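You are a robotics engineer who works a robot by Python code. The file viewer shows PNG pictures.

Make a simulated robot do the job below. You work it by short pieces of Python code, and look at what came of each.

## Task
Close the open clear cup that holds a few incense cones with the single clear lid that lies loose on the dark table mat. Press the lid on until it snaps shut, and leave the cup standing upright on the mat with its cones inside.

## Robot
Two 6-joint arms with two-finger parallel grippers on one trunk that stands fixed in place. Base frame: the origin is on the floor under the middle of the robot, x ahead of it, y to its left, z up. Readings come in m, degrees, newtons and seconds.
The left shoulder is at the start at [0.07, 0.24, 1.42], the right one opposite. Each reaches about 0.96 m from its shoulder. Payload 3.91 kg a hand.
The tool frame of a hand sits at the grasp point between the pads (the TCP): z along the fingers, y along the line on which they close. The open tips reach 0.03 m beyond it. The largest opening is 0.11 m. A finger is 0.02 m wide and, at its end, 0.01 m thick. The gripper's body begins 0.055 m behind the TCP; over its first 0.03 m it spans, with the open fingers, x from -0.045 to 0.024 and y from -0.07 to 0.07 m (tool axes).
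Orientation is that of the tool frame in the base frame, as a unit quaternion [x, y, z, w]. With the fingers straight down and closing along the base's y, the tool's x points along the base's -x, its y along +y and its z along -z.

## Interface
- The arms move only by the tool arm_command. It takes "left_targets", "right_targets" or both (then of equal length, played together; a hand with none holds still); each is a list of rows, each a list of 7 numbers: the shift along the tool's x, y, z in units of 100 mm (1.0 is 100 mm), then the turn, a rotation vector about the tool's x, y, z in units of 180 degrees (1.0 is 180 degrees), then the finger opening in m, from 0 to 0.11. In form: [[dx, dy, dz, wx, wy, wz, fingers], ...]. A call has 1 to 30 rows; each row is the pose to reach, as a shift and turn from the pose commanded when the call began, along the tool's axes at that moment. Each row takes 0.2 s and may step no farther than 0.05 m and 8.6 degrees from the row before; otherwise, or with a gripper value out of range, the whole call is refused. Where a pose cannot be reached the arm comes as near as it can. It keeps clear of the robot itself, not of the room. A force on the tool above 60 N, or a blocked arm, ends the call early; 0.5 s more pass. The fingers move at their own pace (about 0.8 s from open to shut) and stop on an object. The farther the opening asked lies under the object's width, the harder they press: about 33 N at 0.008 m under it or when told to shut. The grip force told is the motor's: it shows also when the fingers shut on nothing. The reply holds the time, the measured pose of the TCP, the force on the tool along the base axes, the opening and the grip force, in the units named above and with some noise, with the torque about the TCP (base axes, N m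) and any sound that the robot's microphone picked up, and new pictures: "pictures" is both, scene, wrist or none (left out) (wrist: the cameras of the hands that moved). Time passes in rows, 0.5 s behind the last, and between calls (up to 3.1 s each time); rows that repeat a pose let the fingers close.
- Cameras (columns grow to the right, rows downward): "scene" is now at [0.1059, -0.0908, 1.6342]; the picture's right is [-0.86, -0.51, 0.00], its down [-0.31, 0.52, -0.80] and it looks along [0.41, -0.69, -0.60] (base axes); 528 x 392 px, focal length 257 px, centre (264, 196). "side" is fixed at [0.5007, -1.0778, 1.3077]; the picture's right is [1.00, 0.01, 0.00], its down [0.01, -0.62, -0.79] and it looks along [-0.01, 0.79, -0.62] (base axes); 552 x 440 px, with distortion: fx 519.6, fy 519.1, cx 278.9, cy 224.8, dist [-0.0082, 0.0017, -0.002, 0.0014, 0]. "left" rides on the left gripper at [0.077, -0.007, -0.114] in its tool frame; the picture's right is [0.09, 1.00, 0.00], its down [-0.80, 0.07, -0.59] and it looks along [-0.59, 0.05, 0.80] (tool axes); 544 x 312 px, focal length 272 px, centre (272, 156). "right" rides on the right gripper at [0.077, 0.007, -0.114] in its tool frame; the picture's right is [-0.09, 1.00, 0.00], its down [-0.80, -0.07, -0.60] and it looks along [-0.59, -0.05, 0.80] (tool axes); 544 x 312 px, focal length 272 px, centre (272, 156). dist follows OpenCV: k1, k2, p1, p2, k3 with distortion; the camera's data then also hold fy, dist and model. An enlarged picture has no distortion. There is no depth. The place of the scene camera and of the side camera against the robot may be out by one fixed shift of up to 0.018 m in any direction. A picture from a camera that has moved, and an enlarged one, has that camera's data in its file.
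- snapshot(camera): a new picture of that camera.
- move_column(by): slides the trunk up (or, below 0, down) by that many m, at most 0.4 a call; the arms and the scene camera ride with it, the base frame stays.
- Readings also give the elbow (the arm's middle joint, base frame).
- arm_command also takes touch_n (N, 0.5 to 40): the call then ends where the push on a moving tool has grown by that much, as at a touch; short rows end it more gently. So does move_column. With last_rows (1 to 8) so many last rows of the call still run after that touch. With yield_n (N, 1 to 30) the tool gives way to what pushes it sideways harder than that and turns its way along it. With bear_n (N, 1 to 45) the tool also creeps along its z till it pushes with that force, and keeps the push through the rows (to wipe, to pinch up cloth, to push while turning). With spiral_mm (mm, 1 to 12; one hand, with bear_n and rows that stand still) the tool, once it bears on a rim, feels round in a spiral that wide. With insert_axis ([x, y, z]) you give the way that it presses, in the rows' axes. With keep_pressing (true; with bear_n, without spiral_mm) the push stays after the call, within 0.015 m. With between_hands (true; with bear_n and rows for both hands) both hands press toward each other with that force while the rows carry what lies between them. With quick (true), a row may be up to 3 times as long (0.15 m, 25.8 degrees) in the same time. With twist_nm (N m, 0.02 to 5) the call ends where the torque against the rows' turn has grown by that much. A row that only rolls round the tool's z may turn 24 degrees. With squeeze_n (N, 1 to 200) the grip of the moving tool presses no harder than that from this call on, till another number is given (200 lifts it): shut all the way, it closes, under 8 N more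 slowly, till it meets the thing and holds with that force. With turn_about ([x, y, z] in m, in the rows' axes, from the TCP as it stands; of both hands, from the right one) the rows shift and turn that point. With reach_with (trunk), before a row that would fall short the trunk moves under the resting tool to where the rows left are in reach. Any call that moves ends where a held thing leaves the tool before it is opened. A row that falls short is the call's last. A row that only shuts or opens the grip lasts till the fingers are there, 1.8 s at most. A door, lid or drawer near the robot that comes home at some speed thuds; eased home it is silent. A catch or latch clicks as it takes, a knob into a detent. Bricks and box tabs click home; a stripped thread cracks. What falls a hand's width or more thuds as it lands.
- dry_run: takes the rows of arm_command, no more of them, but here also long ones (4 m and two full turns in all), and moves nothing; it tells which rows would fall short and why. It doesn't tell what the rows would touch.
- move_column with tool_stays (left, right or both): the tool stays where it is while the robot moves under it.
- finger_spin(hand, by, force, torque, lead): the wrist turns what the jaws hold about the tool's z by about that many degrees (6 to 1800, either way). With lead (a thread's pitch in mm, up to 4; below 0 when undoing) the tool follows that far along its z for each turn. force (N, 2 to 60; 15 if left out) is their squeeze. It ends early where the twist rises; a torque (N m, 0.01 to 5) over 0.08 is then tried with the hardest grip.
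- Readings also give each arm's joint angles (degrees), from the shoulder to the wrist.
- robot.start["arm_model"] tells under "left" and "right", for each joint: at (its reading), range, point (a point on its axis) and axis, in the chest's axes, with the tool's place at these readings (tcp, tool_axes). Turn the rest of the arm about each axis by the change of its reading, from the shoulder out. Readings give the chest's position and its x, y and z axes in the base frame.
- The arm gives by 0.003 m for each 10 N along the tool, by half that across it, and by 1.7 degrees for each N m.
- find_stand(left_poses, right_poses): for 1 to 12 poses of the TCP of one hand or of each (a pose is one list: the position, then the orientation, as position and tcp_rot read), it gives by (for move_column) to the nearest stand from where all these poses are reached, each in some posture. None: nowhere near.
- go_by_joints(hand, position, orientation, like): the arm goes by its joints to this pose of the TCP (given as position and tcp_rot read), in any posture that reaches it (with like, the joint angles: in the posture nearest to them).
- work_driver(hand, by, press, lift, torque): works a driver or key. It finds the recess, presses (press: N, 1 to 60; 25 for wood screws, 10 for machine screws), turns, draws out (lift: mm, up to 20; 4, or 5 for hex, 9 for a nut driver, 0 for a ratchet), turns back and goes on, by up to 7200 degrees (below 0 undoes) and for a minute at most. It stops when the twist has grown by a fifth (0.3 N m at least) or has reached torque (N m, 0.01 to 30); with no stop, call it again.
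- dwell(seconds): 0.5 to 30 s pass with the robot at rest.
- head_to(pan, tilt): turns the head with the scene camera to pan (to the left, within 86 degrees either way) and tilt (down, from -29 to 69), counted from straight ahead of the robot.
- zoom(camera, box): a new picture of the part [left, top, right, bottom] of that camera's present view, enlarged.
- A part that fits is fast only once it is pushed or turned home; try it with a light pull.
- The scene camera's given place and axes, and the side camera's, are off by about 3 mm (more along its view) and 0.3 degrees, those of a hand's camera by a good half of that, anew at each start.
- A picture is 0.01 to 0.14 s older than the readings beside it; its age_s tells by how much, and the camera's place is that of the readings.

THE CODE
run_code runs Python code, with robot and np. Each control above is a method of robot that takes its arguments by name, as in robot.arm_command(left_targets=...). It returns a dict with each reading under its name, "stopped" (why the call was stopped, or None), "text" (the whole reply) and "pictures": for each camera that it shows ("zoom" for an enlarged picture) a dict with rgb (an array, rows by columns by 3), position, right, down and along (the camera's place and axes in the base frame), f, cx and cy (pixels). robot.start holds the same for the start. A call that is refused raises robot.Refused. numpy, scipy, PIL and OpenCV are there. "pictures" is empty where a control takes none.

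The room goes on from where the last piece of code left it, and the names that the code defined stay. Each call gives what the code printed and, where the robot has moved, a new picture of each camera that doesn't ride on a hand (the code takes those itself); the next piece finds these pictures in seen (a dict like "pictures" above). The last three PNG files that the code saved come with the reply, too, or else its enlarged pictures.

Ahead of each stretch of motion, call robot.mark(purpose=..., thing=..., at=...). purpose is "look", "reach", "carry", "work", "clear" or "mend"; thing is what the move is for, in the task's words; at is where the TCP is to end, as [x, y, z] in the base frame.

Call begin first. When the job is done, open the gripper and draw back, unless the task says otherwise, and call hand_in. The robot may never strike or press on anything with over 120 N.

Request:
begin()

```text
The code runs in /workdir/runs/start0.
time: 0.0
left_position: [0.7087, -0.039, 0.9347]
left_tcp_rot: [0.0, 1.0, 0.001, 0.0]
left_contact_force: [-0.7, 0.2, -0.2]
left_ft_torque: [-0.01, 0.0, 0.01]
left_finger_gap: 0.1099
left_gripper_force: 0.1
left_joint angles: [49.9, -22.2, 0.0, 30.5, -14.2, -82.7, 19.2]
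left_elbow: [0.3728, 0.0848, 1.191]
right_position: [0.2744, -0.4187, 1.0054]
right_tcp_rot: [-0.001, 1.0, 0.001, -0.001]
right_contact_force: [-0.4, 0.4, -0.1]
right_ft_torque: [0.03, 0.03, -0.01]
right_finger_gap: 0.1099
right_gripper_force: 0.0
right_joint angles: [-41.5, 79.6, 0.0, 132.8, 53.2, -66.8, 46.7]
right_elbow: [0.0358, -0.6427, 1.3521]
trunk travel left (down, up): [-0.915, 0.025]
chest position: [0.0043, -0.0034, 1.4191]
chest axes: [[1.0, 0.0002, -0.0025], [-0.0002, 1.0, 0.0022], [0.0025, -0.0022, 1.0]]
head pan, tilt: [-59.4, 36.8]
at 0 s; pictures: scene, side
```

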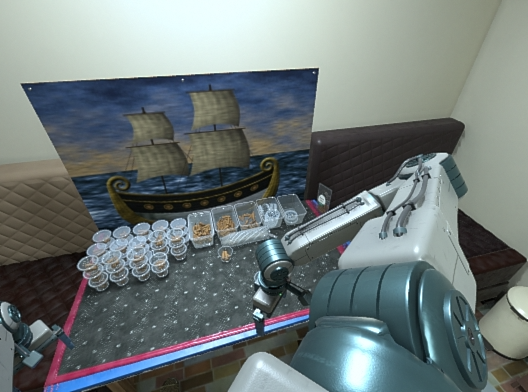

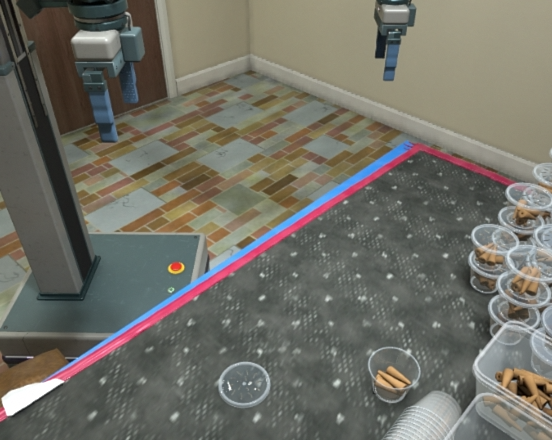

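```python
from PIL import Image
def save(p,n):
    Image.fromarray(p['rgb']).save(n)
def info(p): return {k:(np.round(v,4).tolist() if not isinstance(v,str) else v) for k,v in p.items() if k!='rgb'}
for k,p in robot.start['pictures'].items(): print(k,info(p))
z1=robot.zoom(camera='side',box=[200,345,290,425])['pictures']['zoom']; save(z1,'z1.png'); print(info(z1),z1['rgb'].shape)
z2=robot.zoom(camera='side',box=[350,335,440,415])['pictures']['zoom']; save(z2,'z2.png'); print(info(z2))
z3=robot.zoom(camera='scene',box=[200,225,290,305])['pictures']['zoom']; save(z3,'z3.png'); print(info(z3))
print(robot.start['arm_model'])
```

```text
scene {'position': [0.1059, -0.0908, 1.6342], 'right': [-0.8602, -0.5099, 0.0011], 'down': [-0.3078, 0.5175, -0.7984], 'along': [0.4066, -0.6871, -0.6021], 'f': 256.8, 'cx': 264.0, 'cy': 196.0, 'age_s': 0.07}
right {'position': [0.1981, -0.4134, 1.1218], 'right': [0.088, 0.9962, 0.0009], 'down': [0.8017, -0.0713, 0.5934], 'along': [0.5912, -0.0515, -0.8049], 'f': 272.5, 'cx': 272.0, 'cy': 156.0, 'age_s': 0.079}
left {'position': [0.6335, -0.046, 1.0484], 'right': [-0.0889, 0.9961, 0.0013], 'down': [0.8026, 0.0709, 0.5924], 'along': [0.5899, 0.0538, -0.8057], 'f': 272.5, 'cx': 272.0, 'cy': 156.0, 'age_s': 0.072}
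side {'position': [0.5007, -1.0778, 1.3077], 'right': [0.9999, 0.0114, 0.0], 'down': [0.007, -0.6185, -0.7858], 'along': [-0.009, 0.7857, -0.6185], 'f': 519.6, 'cx': 278.9, 'cy': 224.8, 'fy': 519.1, 'dist': [-0.0082, 0.0017, -0.002, 0.0014, 0.0], 'model': 'radial', 'age_s': 0.082}
{'position': [0.5007, -1.0778, 1.3077], 'right': [0.9999, 0.0114, 0.0], 'down': [0.007, -0.6185, -0.7858], 'along': [-0.009, 0.7857, -0.6185], 'f': 2850.0, 'cx': 462.9, 'cy': -661.1, 'age_s': 0.082} (443, 552, 3)
{'position': [0.5007, -1.0778, 1.3077], 'right': [0.9999, 0.0114, 0.0], 'down': [0.007, -0.6185, -0.7858], 'along': [-0.009, 0.7857, -0.6185], 'f': 2855.8, 'cx': -363.0, 'cy': -607.5, 'age_s': 0.082}
{'position': [0.1059, -0.0908, 1.6342], 'right': [-0.8602, -0.5099, 0.0011], 'down': [-0.3078, 0.5175, -0.7984], 'along': [0.4066, -0.6871, -0.6021], 'f': 1258.2, 'cx': 357.1, 'cy': -142.1, 'age_s': 0.07}
{'left': {'at': [49.89, -22.24, 0.0, 30.53, -14.19, -82.72, 19.21], 'range': [[-66.0, 170.0], [-23.0, 147.0], [0.0, 0.0], [2.0, 144.0], [-164.0, 164.0], [-115.0, 115.0], [-172.0, 172.0]], 'point': [[0.0664, 0.1689, 0.0005], [0.0664, 0.2431, 0.0003], [0.1537, 0.1964, -0.0727], [0.3701, 0.0875, -0.2278], [0.4743, 0.046, -0.2611], [0.7037, -0.0339, -0.291], [0.7039, -0.0341, -0.346]], 'axis': [[0.0, -1.0, 0.0022], [0.6423, 0.0017, 0.7664], [0.0, 0.0, 0.0], [-0.29, -0.9251, 0.2451], [-0.9374, 0.3262, 0.1221], [-0.3285, -0.9445, 0.0018], [-0.0038, 0.0032, 1.0]], 'slides': [False, False, False, False, False, False, False], 'tcp': [0.7044, -0.0345, -0.4809], 'tool_axes': [[-1.0, -0.0006, -0.0038], [-0.0006, 1.0, -0.0032], [0.0038, -0.0032, -1.0]]}, 'right': {'at': [-41.47, 79.61, 0.0, 132.84, 53.19, -66.8, 46.72], 'range': [[-66.0, 170.0], [-23.0, 147.0], [0.0, 0.0], [2.0, 144.0], [-164.0, 164.0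], [-115.0, 115.0], [-172.0, 172.0]], 'point': [[0.0664, -0.1627, 0.0012], [0.0664, -0.2369, 0.0014], [0.0518, -0.3579, -0.015], [0.0326, -0.6403, -0.0665], [0.1138, -0.5778, -0.1227], [0.2684, -0.4143, -0.2191], [0.2686, -0.4145, -0.2741]], 'axis': [[0.0, -1.0, 0.0022], [-0.7509, 0.0014, 0.6604], [0.0, 0.0, 0.0], [0.6496, -0.1787, 0.739], [0.6316, 0.668, -0.3936], [0.7281, -0.6854, 0.0051], [0.0039, -0.0033, -1.0]], 'slides': [False, False, False, False, False, False, False], 'tcp': [0.2692, -0.4149, -0.4091], 'tool_axes': [[-1.0, -0.0002, -0.0039], [-0.0002, 1.0, -0.0033], [0.0039, -0.0033, -1.0]]}}
at 0 s; pictures: z1.png, z2.png, z3.png
```

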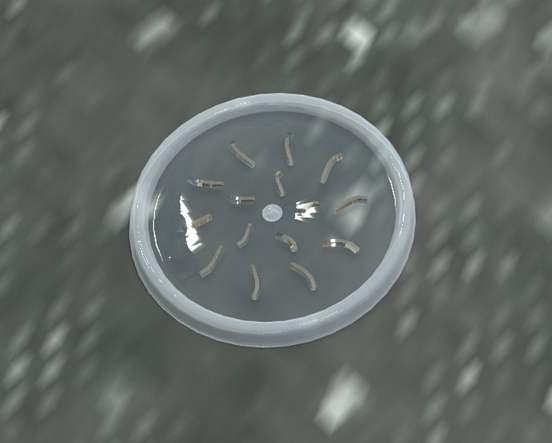

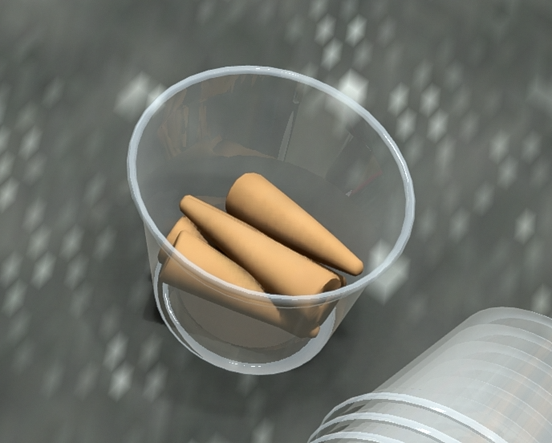

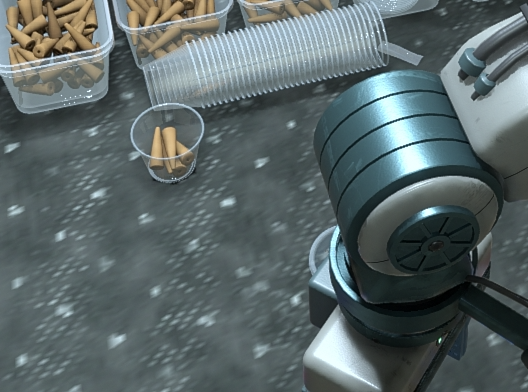

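```python
z4=robot.zoom(camera='scene',box=[206,234,250,274])['pictures']['zoom']; save(z4,'z4.png'); print(info(z4),z4['rgb'].shape)
r0=robot.snapshot(camera='right')['pictures']['right']; save(r0,'r0.png')
l0=robot.snapshot(camera='left')['pictures']['left']; save(l0,'l0.png')
def ray(p,u,v):
    d=np.array(p['along'])+np.array(p['right'])*(u-p['cx'])/p['f']+np.array(p['down'])*(v-p['cy'])/p.get('fy',p['f'])
    return np.array(p['position']),d/np.linalg.norm(d)
def tri(*rs):
    A=np.zeros((3,3));b=np.zeros(3)
    for o,d in rs:
        M=np.eye(3)-np.outer(d,d);A+=M;b+=M@o
    x=np.linalg.solve(A,b)
    return x,[np.linalg.norm(np.cross(x-o,d)) for o,d in rs]
def onz(p,u,v,z):
    o,d=ray(p,u,v);return o+d*(z-o[2])/d[2]
def proj(p,X):
    v=np.array(X)-np.array(p['position']);a=v@np.array(p['along'])
    return np.stack([p['cx']+p['f']*(v@np.array(p['right']))/a,p['cy']+p.get('fy',p['f'])*(v@np.array(p['down']))/a],-1)
print(tri(ray(z2,271,185),ray(z3,167,130)))
```

```text
{'position': [0.1059, -0.0908, 1.6342], 'right': [-0.8602, -0.5099, 0.0011], 'down': [-0.3078, 0.5175, -0.7984], 'along': [0.4066, -0.6871, -0.6021], 'f': 2516.4, 'cx': 616.8, 'cy': -372.4, 'age_s': 0.07} (392, 528, 3)
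(array([ 0.64543164, -0.66269497,  0.74454016]), [np.float64(4.855722096900141e-05), np.float64(4.855722096901717e-05)])
at 0 s; pictures: z4.png, r0.png, l0.png
```

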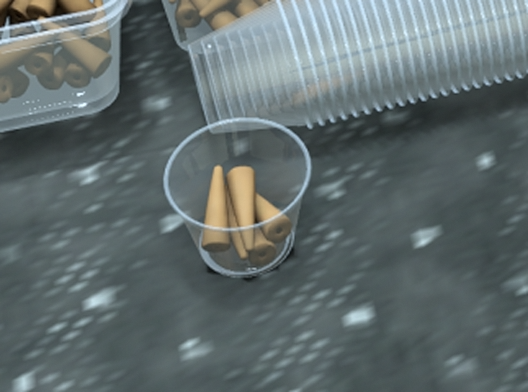

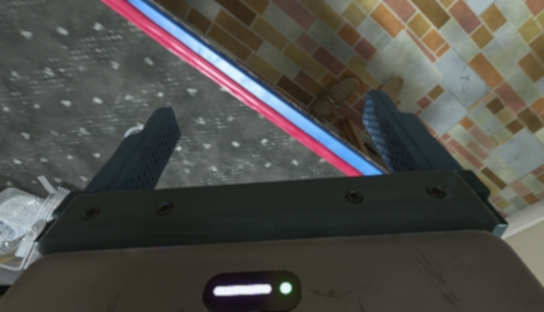

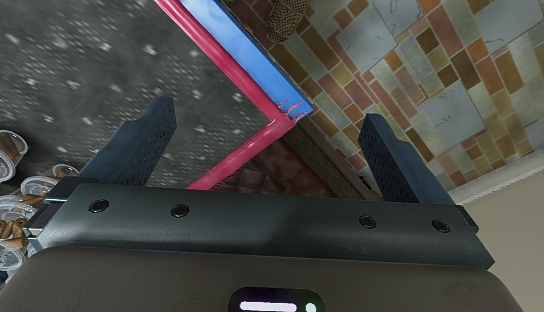

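```python
import cv2
from scipy.optimize import least_squares
from scipy.ndimage import map_coordinates
def circ(c,r,n=180):
    t=np.linspace(0,2*np.pi,n,endpoint=False)
    return np.array(c)+r*np.stack([np.cos(t),np.sin(t),0*t],1)
def fitc(obs,x0,fix=None):
    def res(x):
        if fix: 
            x=x.copy()
            for k,v in fix.items(): x[k]=v
        out=[]
        for p,pts in obs:
            for u,v in pts:
                X=onz(p,u,v,x[2]);out.append(np.hypot(*(X[:2]-x[:2]))-x[3])
        return np.array(out)*1000
    s=least_squares(res,np.array(x0,float),loss='soft_l1',f_scale=0.3)
    x=s.x.copy()
    if fix:
        for k,v in fix.items(): x[k]=v
    return x,np.sqrt(np.mean(s.fun**2))
def ridge(p,c,r,w=6,n=60):
    g=p['rgb'].astype(float)[...,2]
    P=proj(p,circ(c,r,n));C=proj(p,np.array(c));out=[]
    for q in P:
        d=(q-C)/np.linalg.norm(q-C);s=np.linspace(-w,w,8*w+1)
        pts=q+s[:,None]*d
        v=map_coordinates(cv2.GaussianBlur(g,(0,0),1.5),[pts[:,1],pts[:,0]],order=1)
        out.append(pts[np.argmax(v)])
    return np.array(out)
def draw(p,cs,name,sc=2):
    im=cv2.resize(p['rgb'],None,fx=sc,fy=sc,interpolation=cv2.INTER_CUBIC)
    for i,(c,r) in enumerate(cs):
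        for q in proj(p,circ(c,r,90)):
            cv2.circle(im,(int(round(q[0]*sc+(sc-1)/2)),int(round(q[1]*sc+(sc-1)/2))),1,[(255,0,0),(0,255,0),(255,255,0),(0,255,255)][i%4],-1)
    Image.fromarray(im).save(name)
x,e=fitc([(z2,[(131,165),(250,69),(410,210),(300,302),(180,82),(350,105),(180,262),(380,270)]),(z4,[(166,180),(240,120),(310,168),(240,229)])],[.645,-.663,.745,.035]);print(x,e)
o2=ridge(z2,x[:3],x[3]);o4=ridge(z4,x[:3],x[3],4)
cup,e=fitc([(z2,o2),(z4,o4)],x);print(cup,e)
print(fitc([(z2,o2)],x,{2:cup[2]}),fitc([(z4,o4)],x,{2:cup[2]}))
bot,e=fitc([(z2,[(157,300),(175,340),(210,365),(255,375),(300,364),(330,335)]),(z4,[(203,250),(220,271),(250,277),(280,263),(294,238)])],[.645,-.663,.70,.025]);print(bot,e)
lidp=[(130,220),(140,180),(180,125),(230,99),(280,93),(340,105),(390,142),(414,200)]
lid,e=fitc([(z1,lidp)],[.45,-.67,.70,.035],{2:bot[2]+0.005});print(lid,e)
lidb,e=fitc([(z1,[(131,250),(150,295),(200,333),(265,348),(330,333),(385,292),(412,240)])],[.45,-.67,.70,.035],{2:bot[2]});print(lidb,e)
draw(z2,[(cup[:3],cup[3]),(bot[:3],bot[3])],'a.png');draw(z1,[(lid[:3],lid[3]),(lidb[:3],lidb[3])],'b.png')
zz=robot.zoom(camera='side',box=[50,0,170,150])['pictures']['zoom']; save(zz,'c.png')
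```

```text
[ 0.64439899 -0.66199617  0.74505166  0.03265121] 0.42295150312549734
[ 0.64476761 -0.66169814  0.74556434  0.03232297] 0.3091818762364864
(array([ 0.64516646, -0.66161746,  0.74556434,  0.03235594]), np.float64(0.10139072962568446)) (array([ 0.64438724, -0.66179037,  0.74556434,  0.03227716]), np.float64(0.13574969465552228))
[ 0.64418071 -0.66236985  0.69844472  0.02126128] 0.5823945187341576
[ 0.44879901 -0.65830921  0.70344472  0.0349373 ] 0.2208272212314979
[ 0.4483958  -0.65776781  0.69844472  0.03528043] 0.15499431050743936
at 0 s; pictures: a.png, b.png, c.png
```

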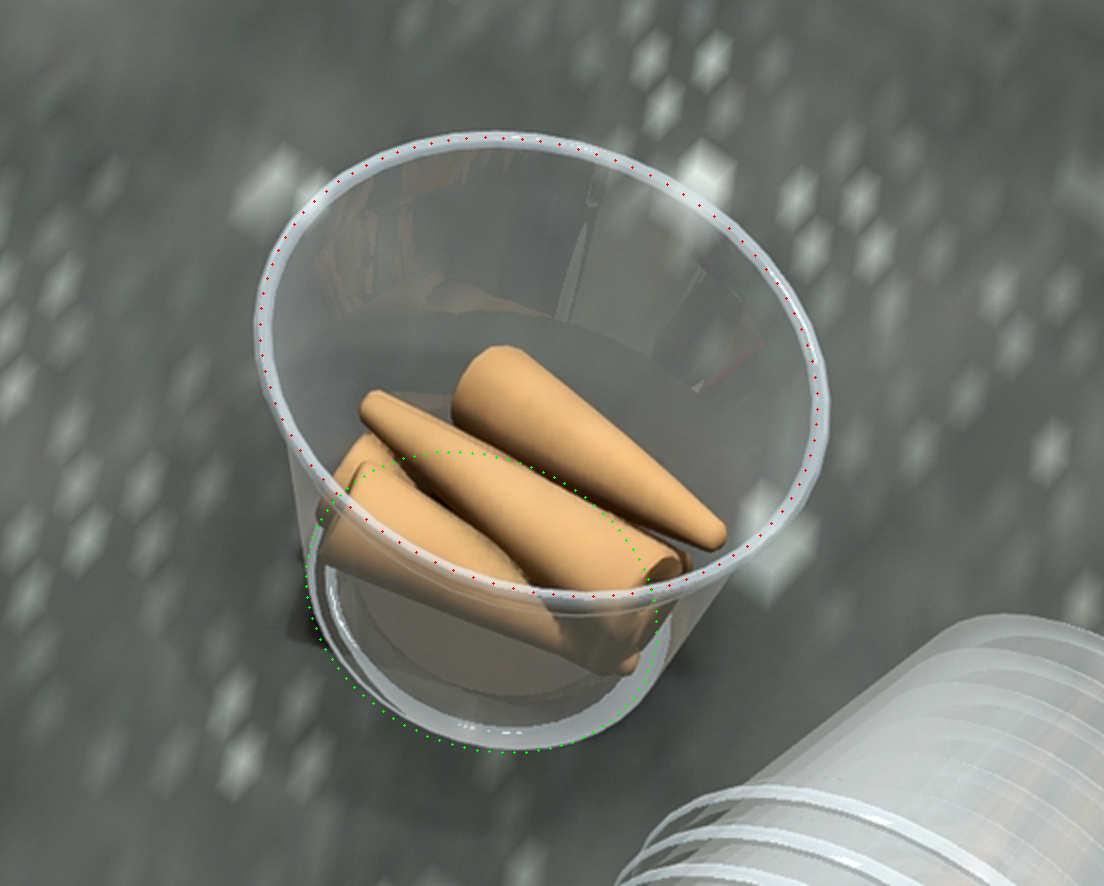

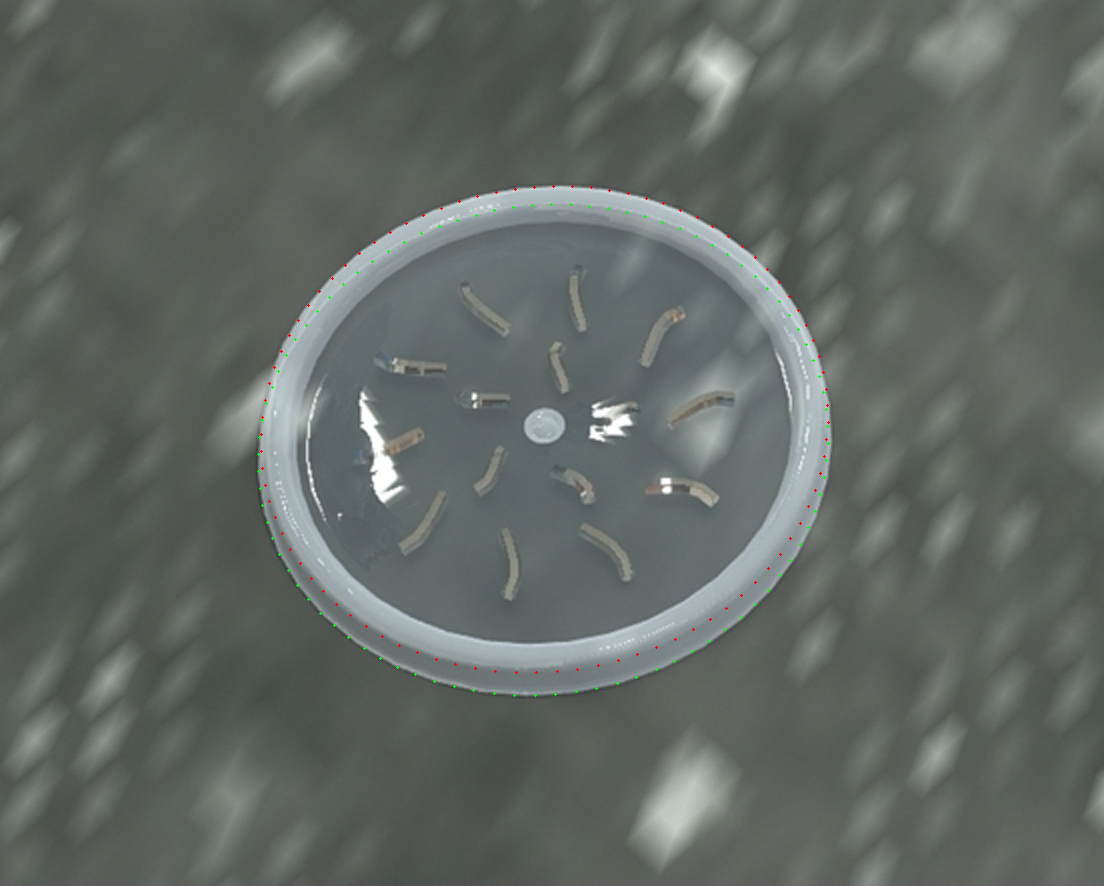

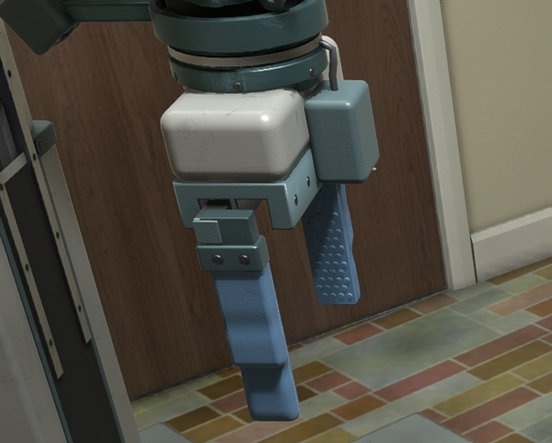

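```python
from scipy.spatial.transform import Rotation as R
S=robot.start
def tips(p,pos,q,gap,name):
    im=cv2.resize(p['rgb'],None,fx=2,fy=2,interpolation=cv2.INTER_CUBIC)
    for s in(-1,1):
        for y in (gap/2,gap/2+.01):
            for x in(-.01,.01):
                X=np.array(pos)+R.from_quat(q).apply([x,s*y,.03]);u=proj(p,X)*2+.5
                cv2.circle(im,(int(u[0]),int(u[1])),2,(255,0,0),-1)
    Image.fromarray(im).save(name)
za=robot.zoom(camera='side',box=[80,80,160,150])['pictures']['zoom']
zb=robot.zoom(camera='side',box=[350,25,430,95])['pictures']['zoom']
tips(za,S['right_position'],S['right_tcp_rot'],.11,'a.png');tips(zb,S['left_position'],S['left_tcp_rot'],.11,'b.png')
print(info(za),info(zb))
zc=robot.zoom(camera='side',box=[462,215,552,310])['pictures']['zoom'];save(zc,'c.png')
sd=S['pictures']['side'];sc=S['pictures']['scene']
print('edge',onz(sd,65,378,.698),onz(sd,415,152,.698))
print('stack',onz(z3,150,85,.73),onz(z3,385,35,.73))
print('lid dot',[onz(z1,272,213,z) for z in(.700,.703,.706)])
def ori(yaw): return R.from_euler('z',yaw,degrees=True)*R.from_quat([0,1,0,0])
for yaw in(-30,-45):
    q=ori(yaw).as_quat().tolist()
    print(robot.find_stand(right_poses=[[.449,-.658,.72]+q,[.449,-.658,.85]+q,[.645,-.662,.76]+q,[.655,-.672,.86]+q])['text'])
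```

```text
{'position': [0.5007, -1.0778, 1.3077], 'right': [0.9999, 0.0114, 0.0], 'down': [0.007, -0.6185, -0.7858], 'along': [-0.009, 0.7857, -0.6185], 'f': 3283.4, 'cx': 1282.1, 'cy': 915.7, 'age_s': 0.082} {'position': [0.5007, -1.0778, 1.3077], 'right': [0.9999, 0.0114, 0.0], 'down': [0.007, -0.6185, -0.7858], 'along': [-0.009, 0.7857, -0.6185], 'f': 3287.2, 'cx': -425.7, 'cy': 1263.2, 'age_s': 0.082}
edge [ 0.20061721 -0.64872695  0.698     ] [ 0.802882   -0.02773075  0.698     ]
stack [ 0.70269102 -0.70834436  0.73      ] [ 0.54151295 -0.8825021   0.73      ]
lid dot [array([ 0.44850051, -0.65694421,  0.7       ]), array([ 0.4487582 , -0.65902183,  0.703     ]), array([ 0.44901589, -0.66109944,  0.706     ])]
by: -0.4
by: -0.4
at 0 s; pictures: scene, side, a.png, b.png, c.png
```

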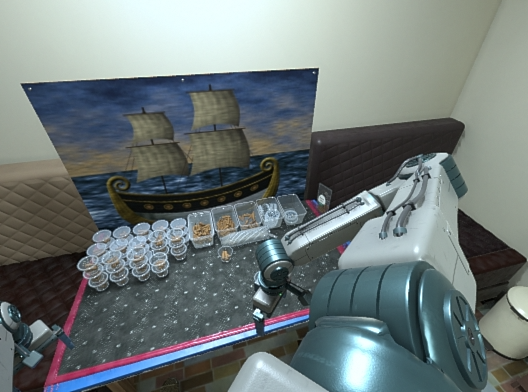

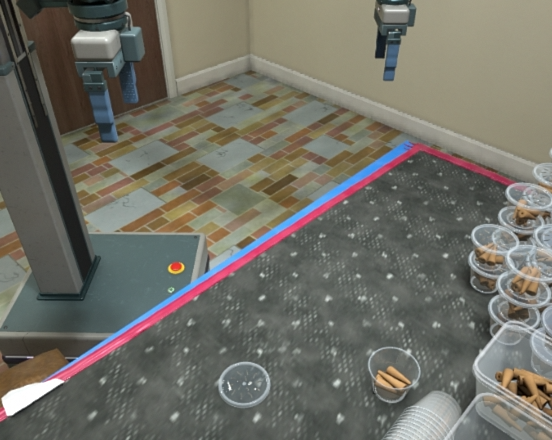

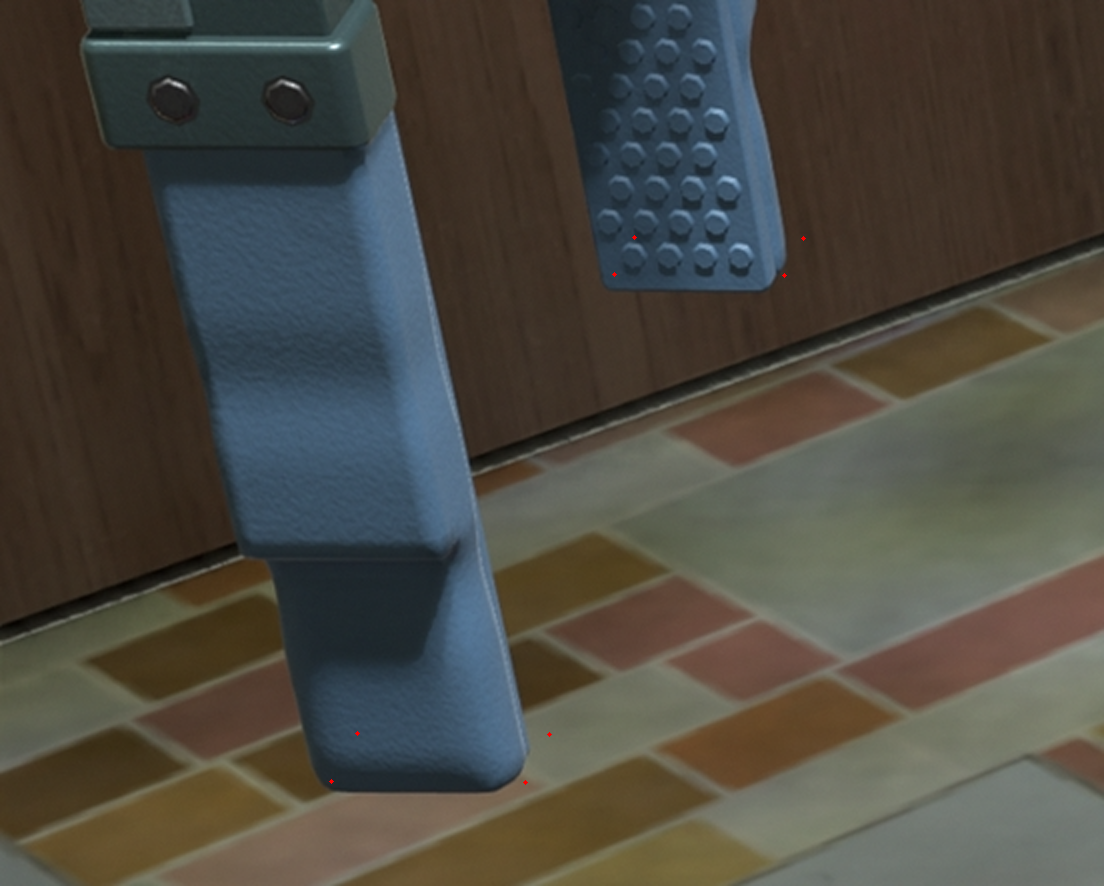

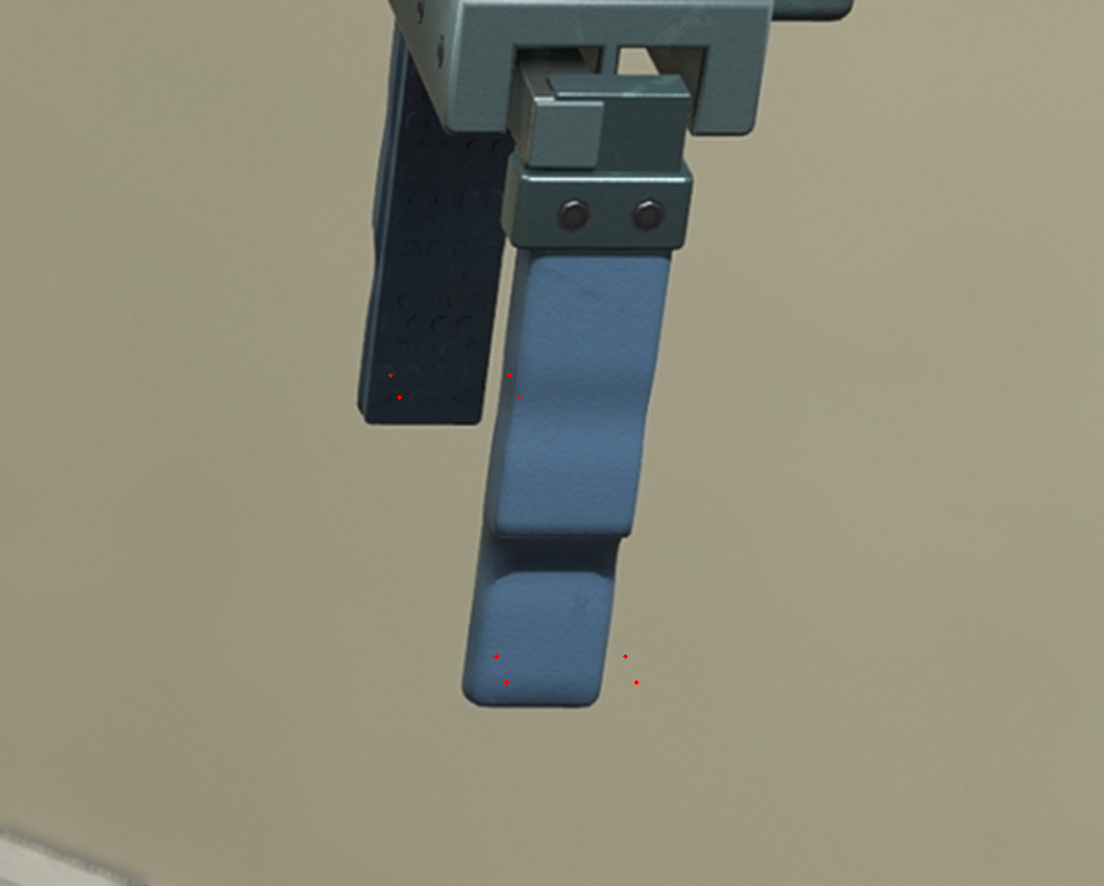

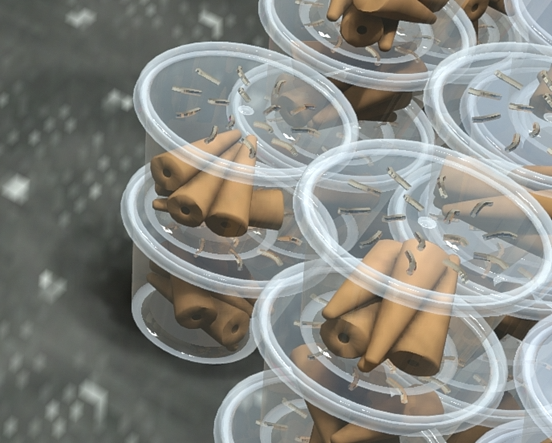

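```python
q=ori(-44).as_quat().tolist()
for P in ([.449,-.658,.725],[.648,-.662,.765],[.648,-.662,.80],[.655,-.668,.765]):
    print(P,robot.find_stand(right_poses=[P+q])['text'])
def fk(side,j,chest):
    m=S['arm_model'][side];T=np.eye(4)
    for a,a0,p,ax in zip(j,m['at'],m['point'],m['axis']):
        ax=np.array(ax)
        if np.linalg.norm(ax)<.5: continue
        Rm=R.from_rotvec(ax/np.linalg.norm(ax)*np.radians(a-a0)).as_matrix();M=np.eye(4);M[:3,:3]=Rm;M[:3,3]=p-Rm@p;T=T@M
    return T[:3,:3]@m['tcp']+T[:3,3]+chest,R.from_matrix(T[:3,:3]@np.array(m['tool_axes']).T)
def ik(side,P,Rt,by):
    m=S['arm_model'][side];chest=np.array([.0043,-.0034,1.4191+by])
    def f(j):
        p,r=fk(side,j,chest);return np.r_[(p-P)*1000,(r*Rt.inv()).as_rotvec()*300,(j-m['at'])*1e-3]
    s=least_squares(f,np.array(m['at']));return np.round(s.x,1),round(np.linalg.norm(s.fun[:6]),2)
for by in(-.22,-.26,-.3,-.35,-.4):
    print(by,ik('right',np.array([.648,-.662,.765]),ori(-44),by),ik('right',np.array([.449,-.658,.725]),ori(-44),by),ik('left',np.array(S['left_position']),ori(0),by))
cmdP=np.array(S['right_position']);cmdR=R.from_quat(S['right_tcp_rot']);cmdG=.11
def rows_for(poses):
    return [list(cmdR.inv().apply(np.array(p)-cmdP)*10)+list((cmdR.inv()*r).as_rotvec()/np.pi)+[float(g)] for p,r,g in poses]
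def line(P,Rt,g,n,ease=True):
    out=[];rv=(cmdR.inv()*Rt).as_rotvec()
    for i in range(1,n+1):
        t=i/n;s=t*t*(3-2*t) if ease else t
        out.append((cmdP+(np.array(P)-cmdP)*s,cmdR*R.from_rotvec(rv*s),g))
    return out
print(robot.dry_run(right_targets=rows_for(line([.445,-.652,1.09],ori(-44),.095,12)))['text'])
```

```text
[0.449, -0.658, 0.725] by: -0.3
[0.648, -0.662, 0.765] by: -0.4
[0.648, -0.662, 0.8] by: -0.4
[0.655, -0.668, 0.765] by: -0.4
-0.22 (array([ 50.5,  35. ,   0. ,  28.8,  21.5, -85.2,  13.7]), np.float64(0.0)) (array([-77. , 126. ,  -0. ,  76.1, 153.5, -24.1,  15.3]), np.float64(0.0)) (array([  54.7,  -26.2,   -0. ,   55.6,  -16.1, -112.5,   15.6]), np.float64(0.0))
-0.26 (array([ 49.3,  36.3,  -0. ,  36.5,  22.8, -91.9,  15.6]), np.float64(0.0)) (array([  1.4,  58.4,  -0. ,  80.4,  58.7, -86.5,  35.8]), np.float64(0.0)) (array([  57.7,  -26.5,    0. ,   56.7,  -15.5, -116.5,   15.8]), np.float64(0.0))
-0.3 (array([ 49.7,  37.5,   0. ,  41.8,  23.4, -97.4,  16.8]), np.float64(0.0)) (array([  0.5,  63.2,   0. ,  84. ,  63.4, -87.9,  38.7]), np.float64(0.0)) (array([  61.1,  -26.6,    0. ,   57. ,  -14.5, -120.1,   16.3]), np.float64(0.0))
-0.35 (array([  51.6,   38.7,   -0. ,   46.2,   23.6, -103.5,   17.6]), np.float64(0.0)) (array([ -0.3,  69.6,  -0. ,  87.6,  69.8, -88.9,  41.7]), np.float64(0.0)) (array([  66. ,  -26.4,   -0. ,   56.2,  -12.7, -124. ,   17.3]), np.float64(0.0))
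-0.4 (array([  54.7,   39.6,   -0. ,   48.8,   22.9, -108.9,   17.7]), np.float64(0.0)) (array([-30.6, 103.5,   0. ,  90.1, 103.5, -59.5,  44.1]), np.float64(0.0)) (array([  71.5,  -26. ,   -0. ,   54.2,  -10.1, -127.2,   18.7]), np.float64(0.0))
right hand would fall short: row 2, 3, 4, 5, 6, 7, 8, 9, 10, 11, 12 (row 2: the arm can't take that pose from this posture; short by 0.012 m and 2.0 degrees; another posture of the arm reaches the last pose; with reach_with the robot looks for a place from which the rows are in reach)
at 0 s; pictures: scene, side
```

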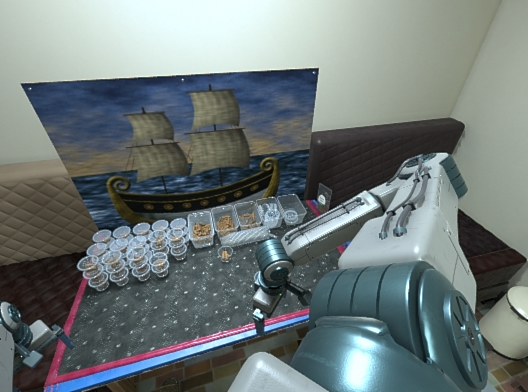

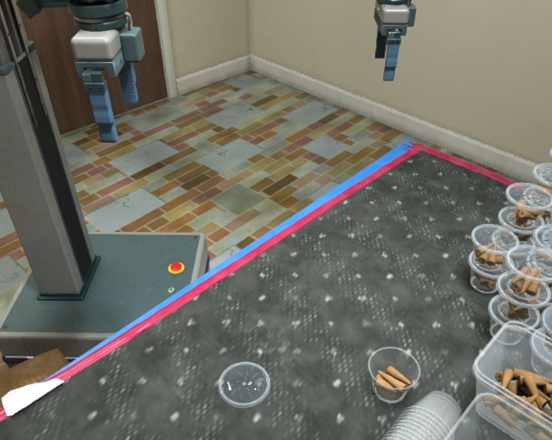

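```python
def bez(P1,P2,Rt,g,n):
    out=[];rv=(cmdR.inv()*Rt).as_rotvec()
    for i in range(1,n+1):
        t=i/n;s=t*t*(3-2*t)
        out.append(((1-s)**2*cmdP+2*s*(1-s)*np.array(P1)+s*s*np.array(P2),cmdR*R.from_rotvec(rv*s),g))
    return out
for z in(1.0,1.05):
  for P1 in([.38,-.5,(z+1.005)/2],[.42,-.47,(z+1.005)/2],[.45,-.45,1.01]):
    print(z,P1,robot.dry_run(right_targets=rows_for(bez(P1,[.45,-.655,z],ori(-44),.095,14)))['text'][:200])
for by in(.16,.19,.22,.25,.3):
    ps=bez([.43,-.45,1.0],[.45,-.655,.8+by],ori(-44),.095,12)
    ps+=[(np.array(p)+[0,0,by],ori(-44),.095) for p in([.45,-.658,.725],[.45,-.658,.8],[.55,-.66,.81],[.648,-.662,.8],[.648,-.662,.775],[.648,-.662,.76],[.655,-.668,.755])]
    print(by,robot.dry_run(right_targets=rows_for(ps))['text'][:300])
for d in([0,0,.06],[0,.02,.06],[0,.03,.08],[.02,.01,.08]):
    print(d,robot.dry_run(left_targets=[[-d[0]*10*s,d[1]*10*s,-d[2]*10*s,0,0,0,.11] for s in(.25,.5,.75,1)])['text'][:200])
```

```text
1.0 [0.38, -0.5, 1.0025] every row is in reach
1.0 [0.42, -0.47, 1.0025] every row is in reach
1.0 [0.45, -0.45, 1.01] every row is in reach
1.05 [0.38, -0.5, 1.0274999999999999] every row is in reach
1.05 [0.42, -0.47, 1.0274999999999999] every row is in reach
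1.05 [0.45, -0.45, 1.01] every row is in reach
0.16 right hand would fall short: row 18, 19 (row 18: joint 3 at its end (1 is at the shoulder); short by 0.012 m and 0.0 degrees; the last pose is in reach with the trunk moved by -0.05 m; with reach_with the robot looks for a place from which the rows are in reach)
0.19 right hand would fall short: row 19 (row 19: the arm is stretched; short by 0.005 m and 0.0 degrees; the last pose is in reach with the trunk moved by -0.05 m; with reach_with the robot looks for a place from which the rows are in reach)
0.22 every row is in reach
0.25 every row is in reach
0.3 every row is in reach
[0, 0, 0.06] left hand would fall short: row 2, 3, 4 (row 2: the arm would meet the robot's body; short by 0.017 m and 0.0 degrees; no clear posture reaches the last pose from here; it does with the tool turned by
[0, 0.02, 0.06] left hand would fall short: row 2, 3, 4 (row 2: the arm would meet the robot's body; short by 0.012 m and 0.0 degrees; no clear posture reaches the last pose from here; it does with the tool turned by
[0, 0.03, 0.08] left hand would fall short: row 2, 3, 4 (row 2: the arm would meet the robot's body; short by 0.023 m and 0.0 degrees; no clear posture reaches the last pose from here; it does with the tool turned by
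[0.02, 0.01, 0.08] every row is in reach
at 0 s; pictures: scene, side
```

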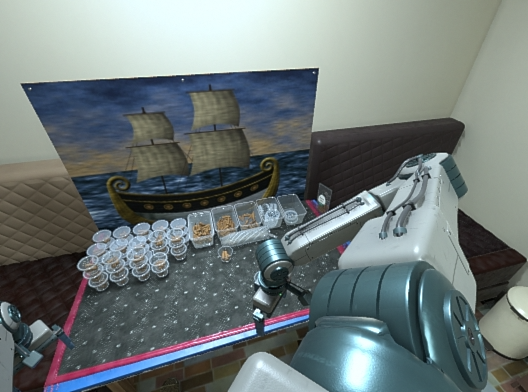

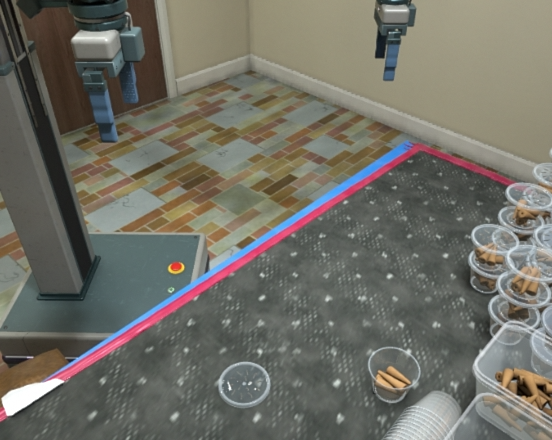

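```python
n=12
ps=bez([.38,-.5,1.03],[.451,-.657,1.05],ori(-44),.092,n)
d=[.02,.05,.085]
lrows=[[-d[0]*10*s,d[1]*10*s,-d[2]*10*s,0,0,0,.11] for s in [(i/n)**2*(3-2*i/n) for i in range(1,n+1)]]
t=robot.dry_run(right_targets=rows_for(ps),left_targets=lrows)['text'];print(t)
def go(ps,**kw):
    global cmdP,cmdR,cmdG,last
    last=robot.arm_command(right_targets=rows_for(ps),**kw)
    if last['stopped'] or 'bear_n' in kw:
        cmdP=np.array(last['right_position']);cmdR=R.from_quat(last['right_tcp_rot'])
    else: cmdP,cmdR=np.array(ps[-1][0]),ps[-1][1]
    cmdG=ps[-1][2]
    print(last['text']);return last
if t.startswith('every'):
    robot.mark(purpose='reach',thing='clear lid',at=[.451,-.657,.80])
    r=go(ps,left_targets=lrows,pictures='wrist')
    r1=r['pictures']['right'];save(r1,'r1.png');save(r['pictures']['left'],'l1.png')
    u=proj(r1,[.451,-.657,.70]);print(u)
    r1z=robot.zoom(camera='right',box=[int(u[0])-52,int(u[1])-30,int(u[0])+52,int(u[1])+30])['pictures']['zoom'] if u[1]>30 else robot.zoom(camera='right',box=[int(u[0])-52,0,int(u[0])+52,60])['pictures']['zoom']
    save(r1z,'r1z.png')
```

```text
every row is in reach
time: 3.7
left_position: [0.7274, 0.0131, 1.0207]
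left_tcp_rot: [0.0, 1.0, 0.001, 0.0]
left_contact_force: [-0.5, 0.1, -0.2]
left_ft_torque: [0.04, 0.01, -0.01]
left_finger_gap: 0.1099
left_gripper_force: 0.0
left_joint angles: [49.3, -19.6, 0.0, 46.9, -12.8, -97.7, 13.4]
left_elbow: [0.3738, 0.1026, 1.1845]
right_position: [0.4522, -0.6555, 1.0531]
right_tcp_rot: [0.375, 0.927, 0.0, 0.003]
right_contact_force: [0.7, -0.2, 0.3]
right_ft_torque: [-0.02, 0.01, 0.03]
right_finger_gap: 0.0918
right_gripper_force: 0.0
right_joint angles: [-0.8, 67.8, 0.0, 87.3, 67.8, -87.8, 41.4]
right_elbow: [0.0859, -0.6218, 1.2649]
left joints allow a turn about the tool's z of: [180.0, -150.0]
right joints allow a turn about the tool's z of: [130.0, -210.0]
trunk travel left (down, up): [-0.915, 0.025]
chest position: [0.0047, -0.0037, 1.4194]
chest axes: [[1.0, 0.0, -0.0028], [0.0, 1.0, 0.0024], [0.0028, -0.0024, 1.0]]
head pan, tilt: [-59.4, 36.8]
[270.07393481  16.03736401]
at 4 s; pictures: scene, side, r1.png, l1.png, r1z.png
```

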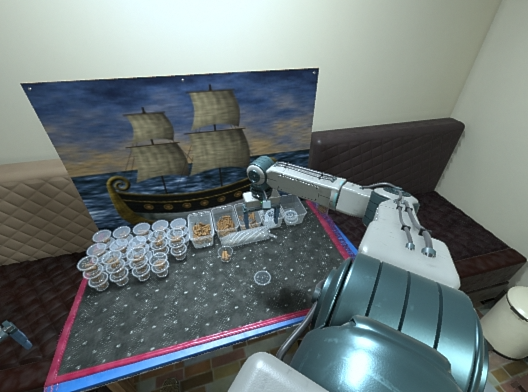

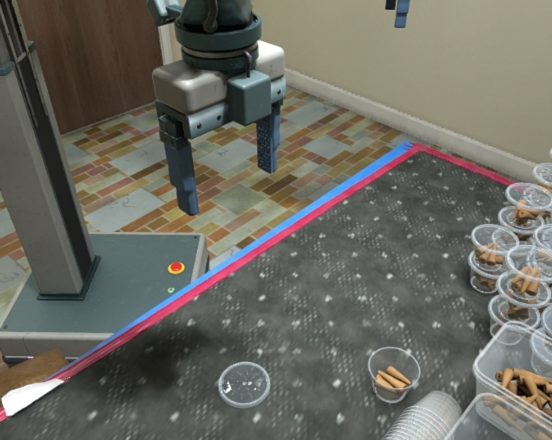

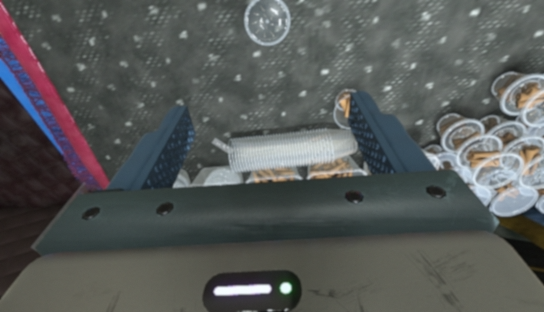

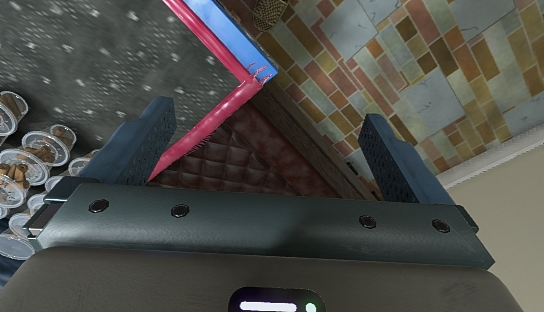

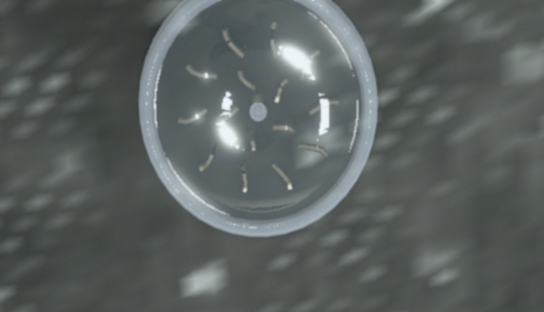

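```python
zs=robot.zoom(camera='scene',box=[240,258,284,298])['pictures']['zoom'];save(zs,'zs.png')
r1=robot.snapshot(camera='right')['pictures']['right']
X,e=tri(ray(r1z,258,112),ray(z1,272,213));print(X,e)
if abs(X[2]-.70)<.02:
    r=robot.move_column(by=-.25);print(r['text'])
    cmdP=cmdP+[0,0,-.25]
    r2=robot.snapshot(camera='right')['pictures']['right'];save(r2,'r2.png')
    u=proj(r2,X)
    r2z=robot.zoom(camera='right',box=[int(u[0])-110,int(u[1])-63,int(u[0])+110,int(u[1])+63])['pictures']['zoom'];save(r2z,'r2z.png')
```

```text
[ 0.45050964 -0.66431402  0.71108498] [np.float64(0.0010960961048215774), np.float64(0.0010960961048215913)]
time: 7.0
left_position: [0.726, 0.012, 0.7707]
left_tcp_rot: [0.0, 1.0, 0.001, 0.0]
left_contact_force: [0.3, 0.8, 0.0]
left_ft_torque: [0.0, -0.02, -0.01]
left_finger_gap: 0.1099
left_gripper_force: 0.0
left_joint angles: [49.4, -19.7, 0.0, 47.1, -12.8, -97.9, 13.5]
left_elbow: [0.3768, 0.1041, 0.9326]
right_position: [0.4501, -0.658, 0.8033]
right_tcp_rot: [0.375, 0.927, 0.0, 0.003]
right_contact_force: [0.4, 0.1, 0.2]
right_ft_torque: [0.01, 0.0, 0.0]
right_finger_gap: 0.0918
right_gripper_force: 0.1
right_joint angles: [-0.9, 68.2, 0.0, 87.4, 68.1, -87.7, 41.5]
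right_elbow: [0.0876, -0.6214, 1.0145]
trunk travel left (down, up): [-0.665, 0.275]
chest position: [0.0028, -0.0048, 1.1686]
chest axes: [[1.0, 0.0, -0.0032], [0.0, 1.0, 0.0027], [0.0032, -0.0027, 1.0]]
head pan, tilt: [-59.4, 36.9]
at 7 s; pictures: scene, side, zs.png, r2.png, r2z.png
```

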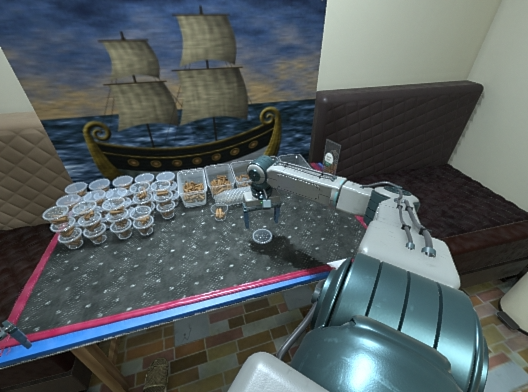

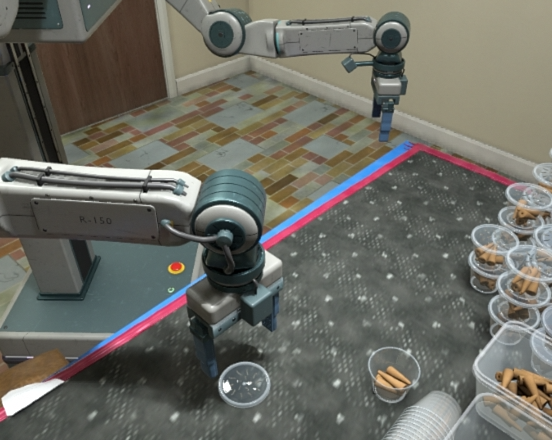

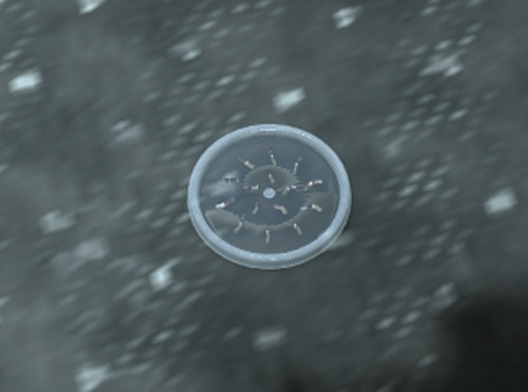

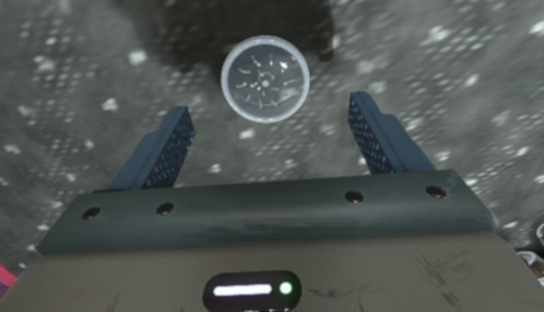

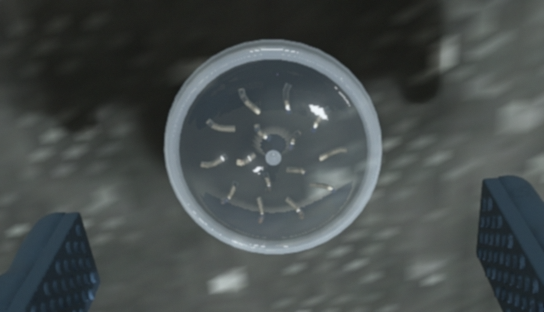

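```python
last=r
print('wrist-wrist',tri(ray(r1z,258,112),ray(r2z,273,157.5)))
print('side-scene',tri(ray(z1,272,213),ray(zs,269,193)))
print('wrist-side',tri(ray(z1,272,213),ray(r2z,273,157.5)))
for z in(.700,.704,.708,.712):
    print(z,onz(r2z,273,157.5,z),fitc([(r2z,[(164,150),(175,195),(215,238),(275,254),(330,236),(368,198),(382,150)])],[.45,-.66,z,.035],{2:z}))
fa=robot.zoom(camera='right',box=[140,90,232,142])['pictures']['zoom']
fb=robot.zoom(camera='right',box=[310,80,402,132])['pictures']['zoom']
fs=robot.zoom(camera='side',box=[180,305,300,415])['pictures']['zoom']
for p,nm in((fa,'a.png'),(fb,'b.png'),(fs,'c.png')): tips(p,r['right_position'],r['right_tcp_rot'],r['right_finger_gap'],nm)
```

```text
wrist-wrist (array([ 0.4510738 , -0.66448694,  0.71105532]), [np.float64(0.0006542532436307532), np.float64(0.0006542532436307887)])
side-scene (array([ 0.44827991, -0.65752798,  0.70065837]), [np.float64(0.00030055675674196743), np.float64(0.000300556756741852)])
wrist-side (array([ 0.44994658, -0.66483044,  0.71166524]), [np.float64(0.00047762589881565805), np.float64(0.0004776258988155902)])
0.7 [ 0.45328036 -0.66837206  0.7       ] (array([ 0.45340446, -0.6689568 ,  0.7       ,  0.03646678]), np.float64(0.3675398297411784))
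0.704 [ 0.45229675 -0.66711375  0.704     ] (array([ 0.45241607, -0.66768393,  0.704     ,  0.03580066]), np.float64(0.3603782356059027))
0.708 [ 0.45131315 -0.66585544  0.708     ] (array([ 0.45142777, -0.66641125,  0.708     ,  0.03513442]), np.float64(0.3532416205131249))
0.712 [ 0.45032954 -0.66459714  0.712     ] (array([ 0.4504395 , -0.66513867,  0.712     ,  0.03446812]), np.float64(0.346119891971611))
at 7 s; pictures: a.png, b.png, c.png
```

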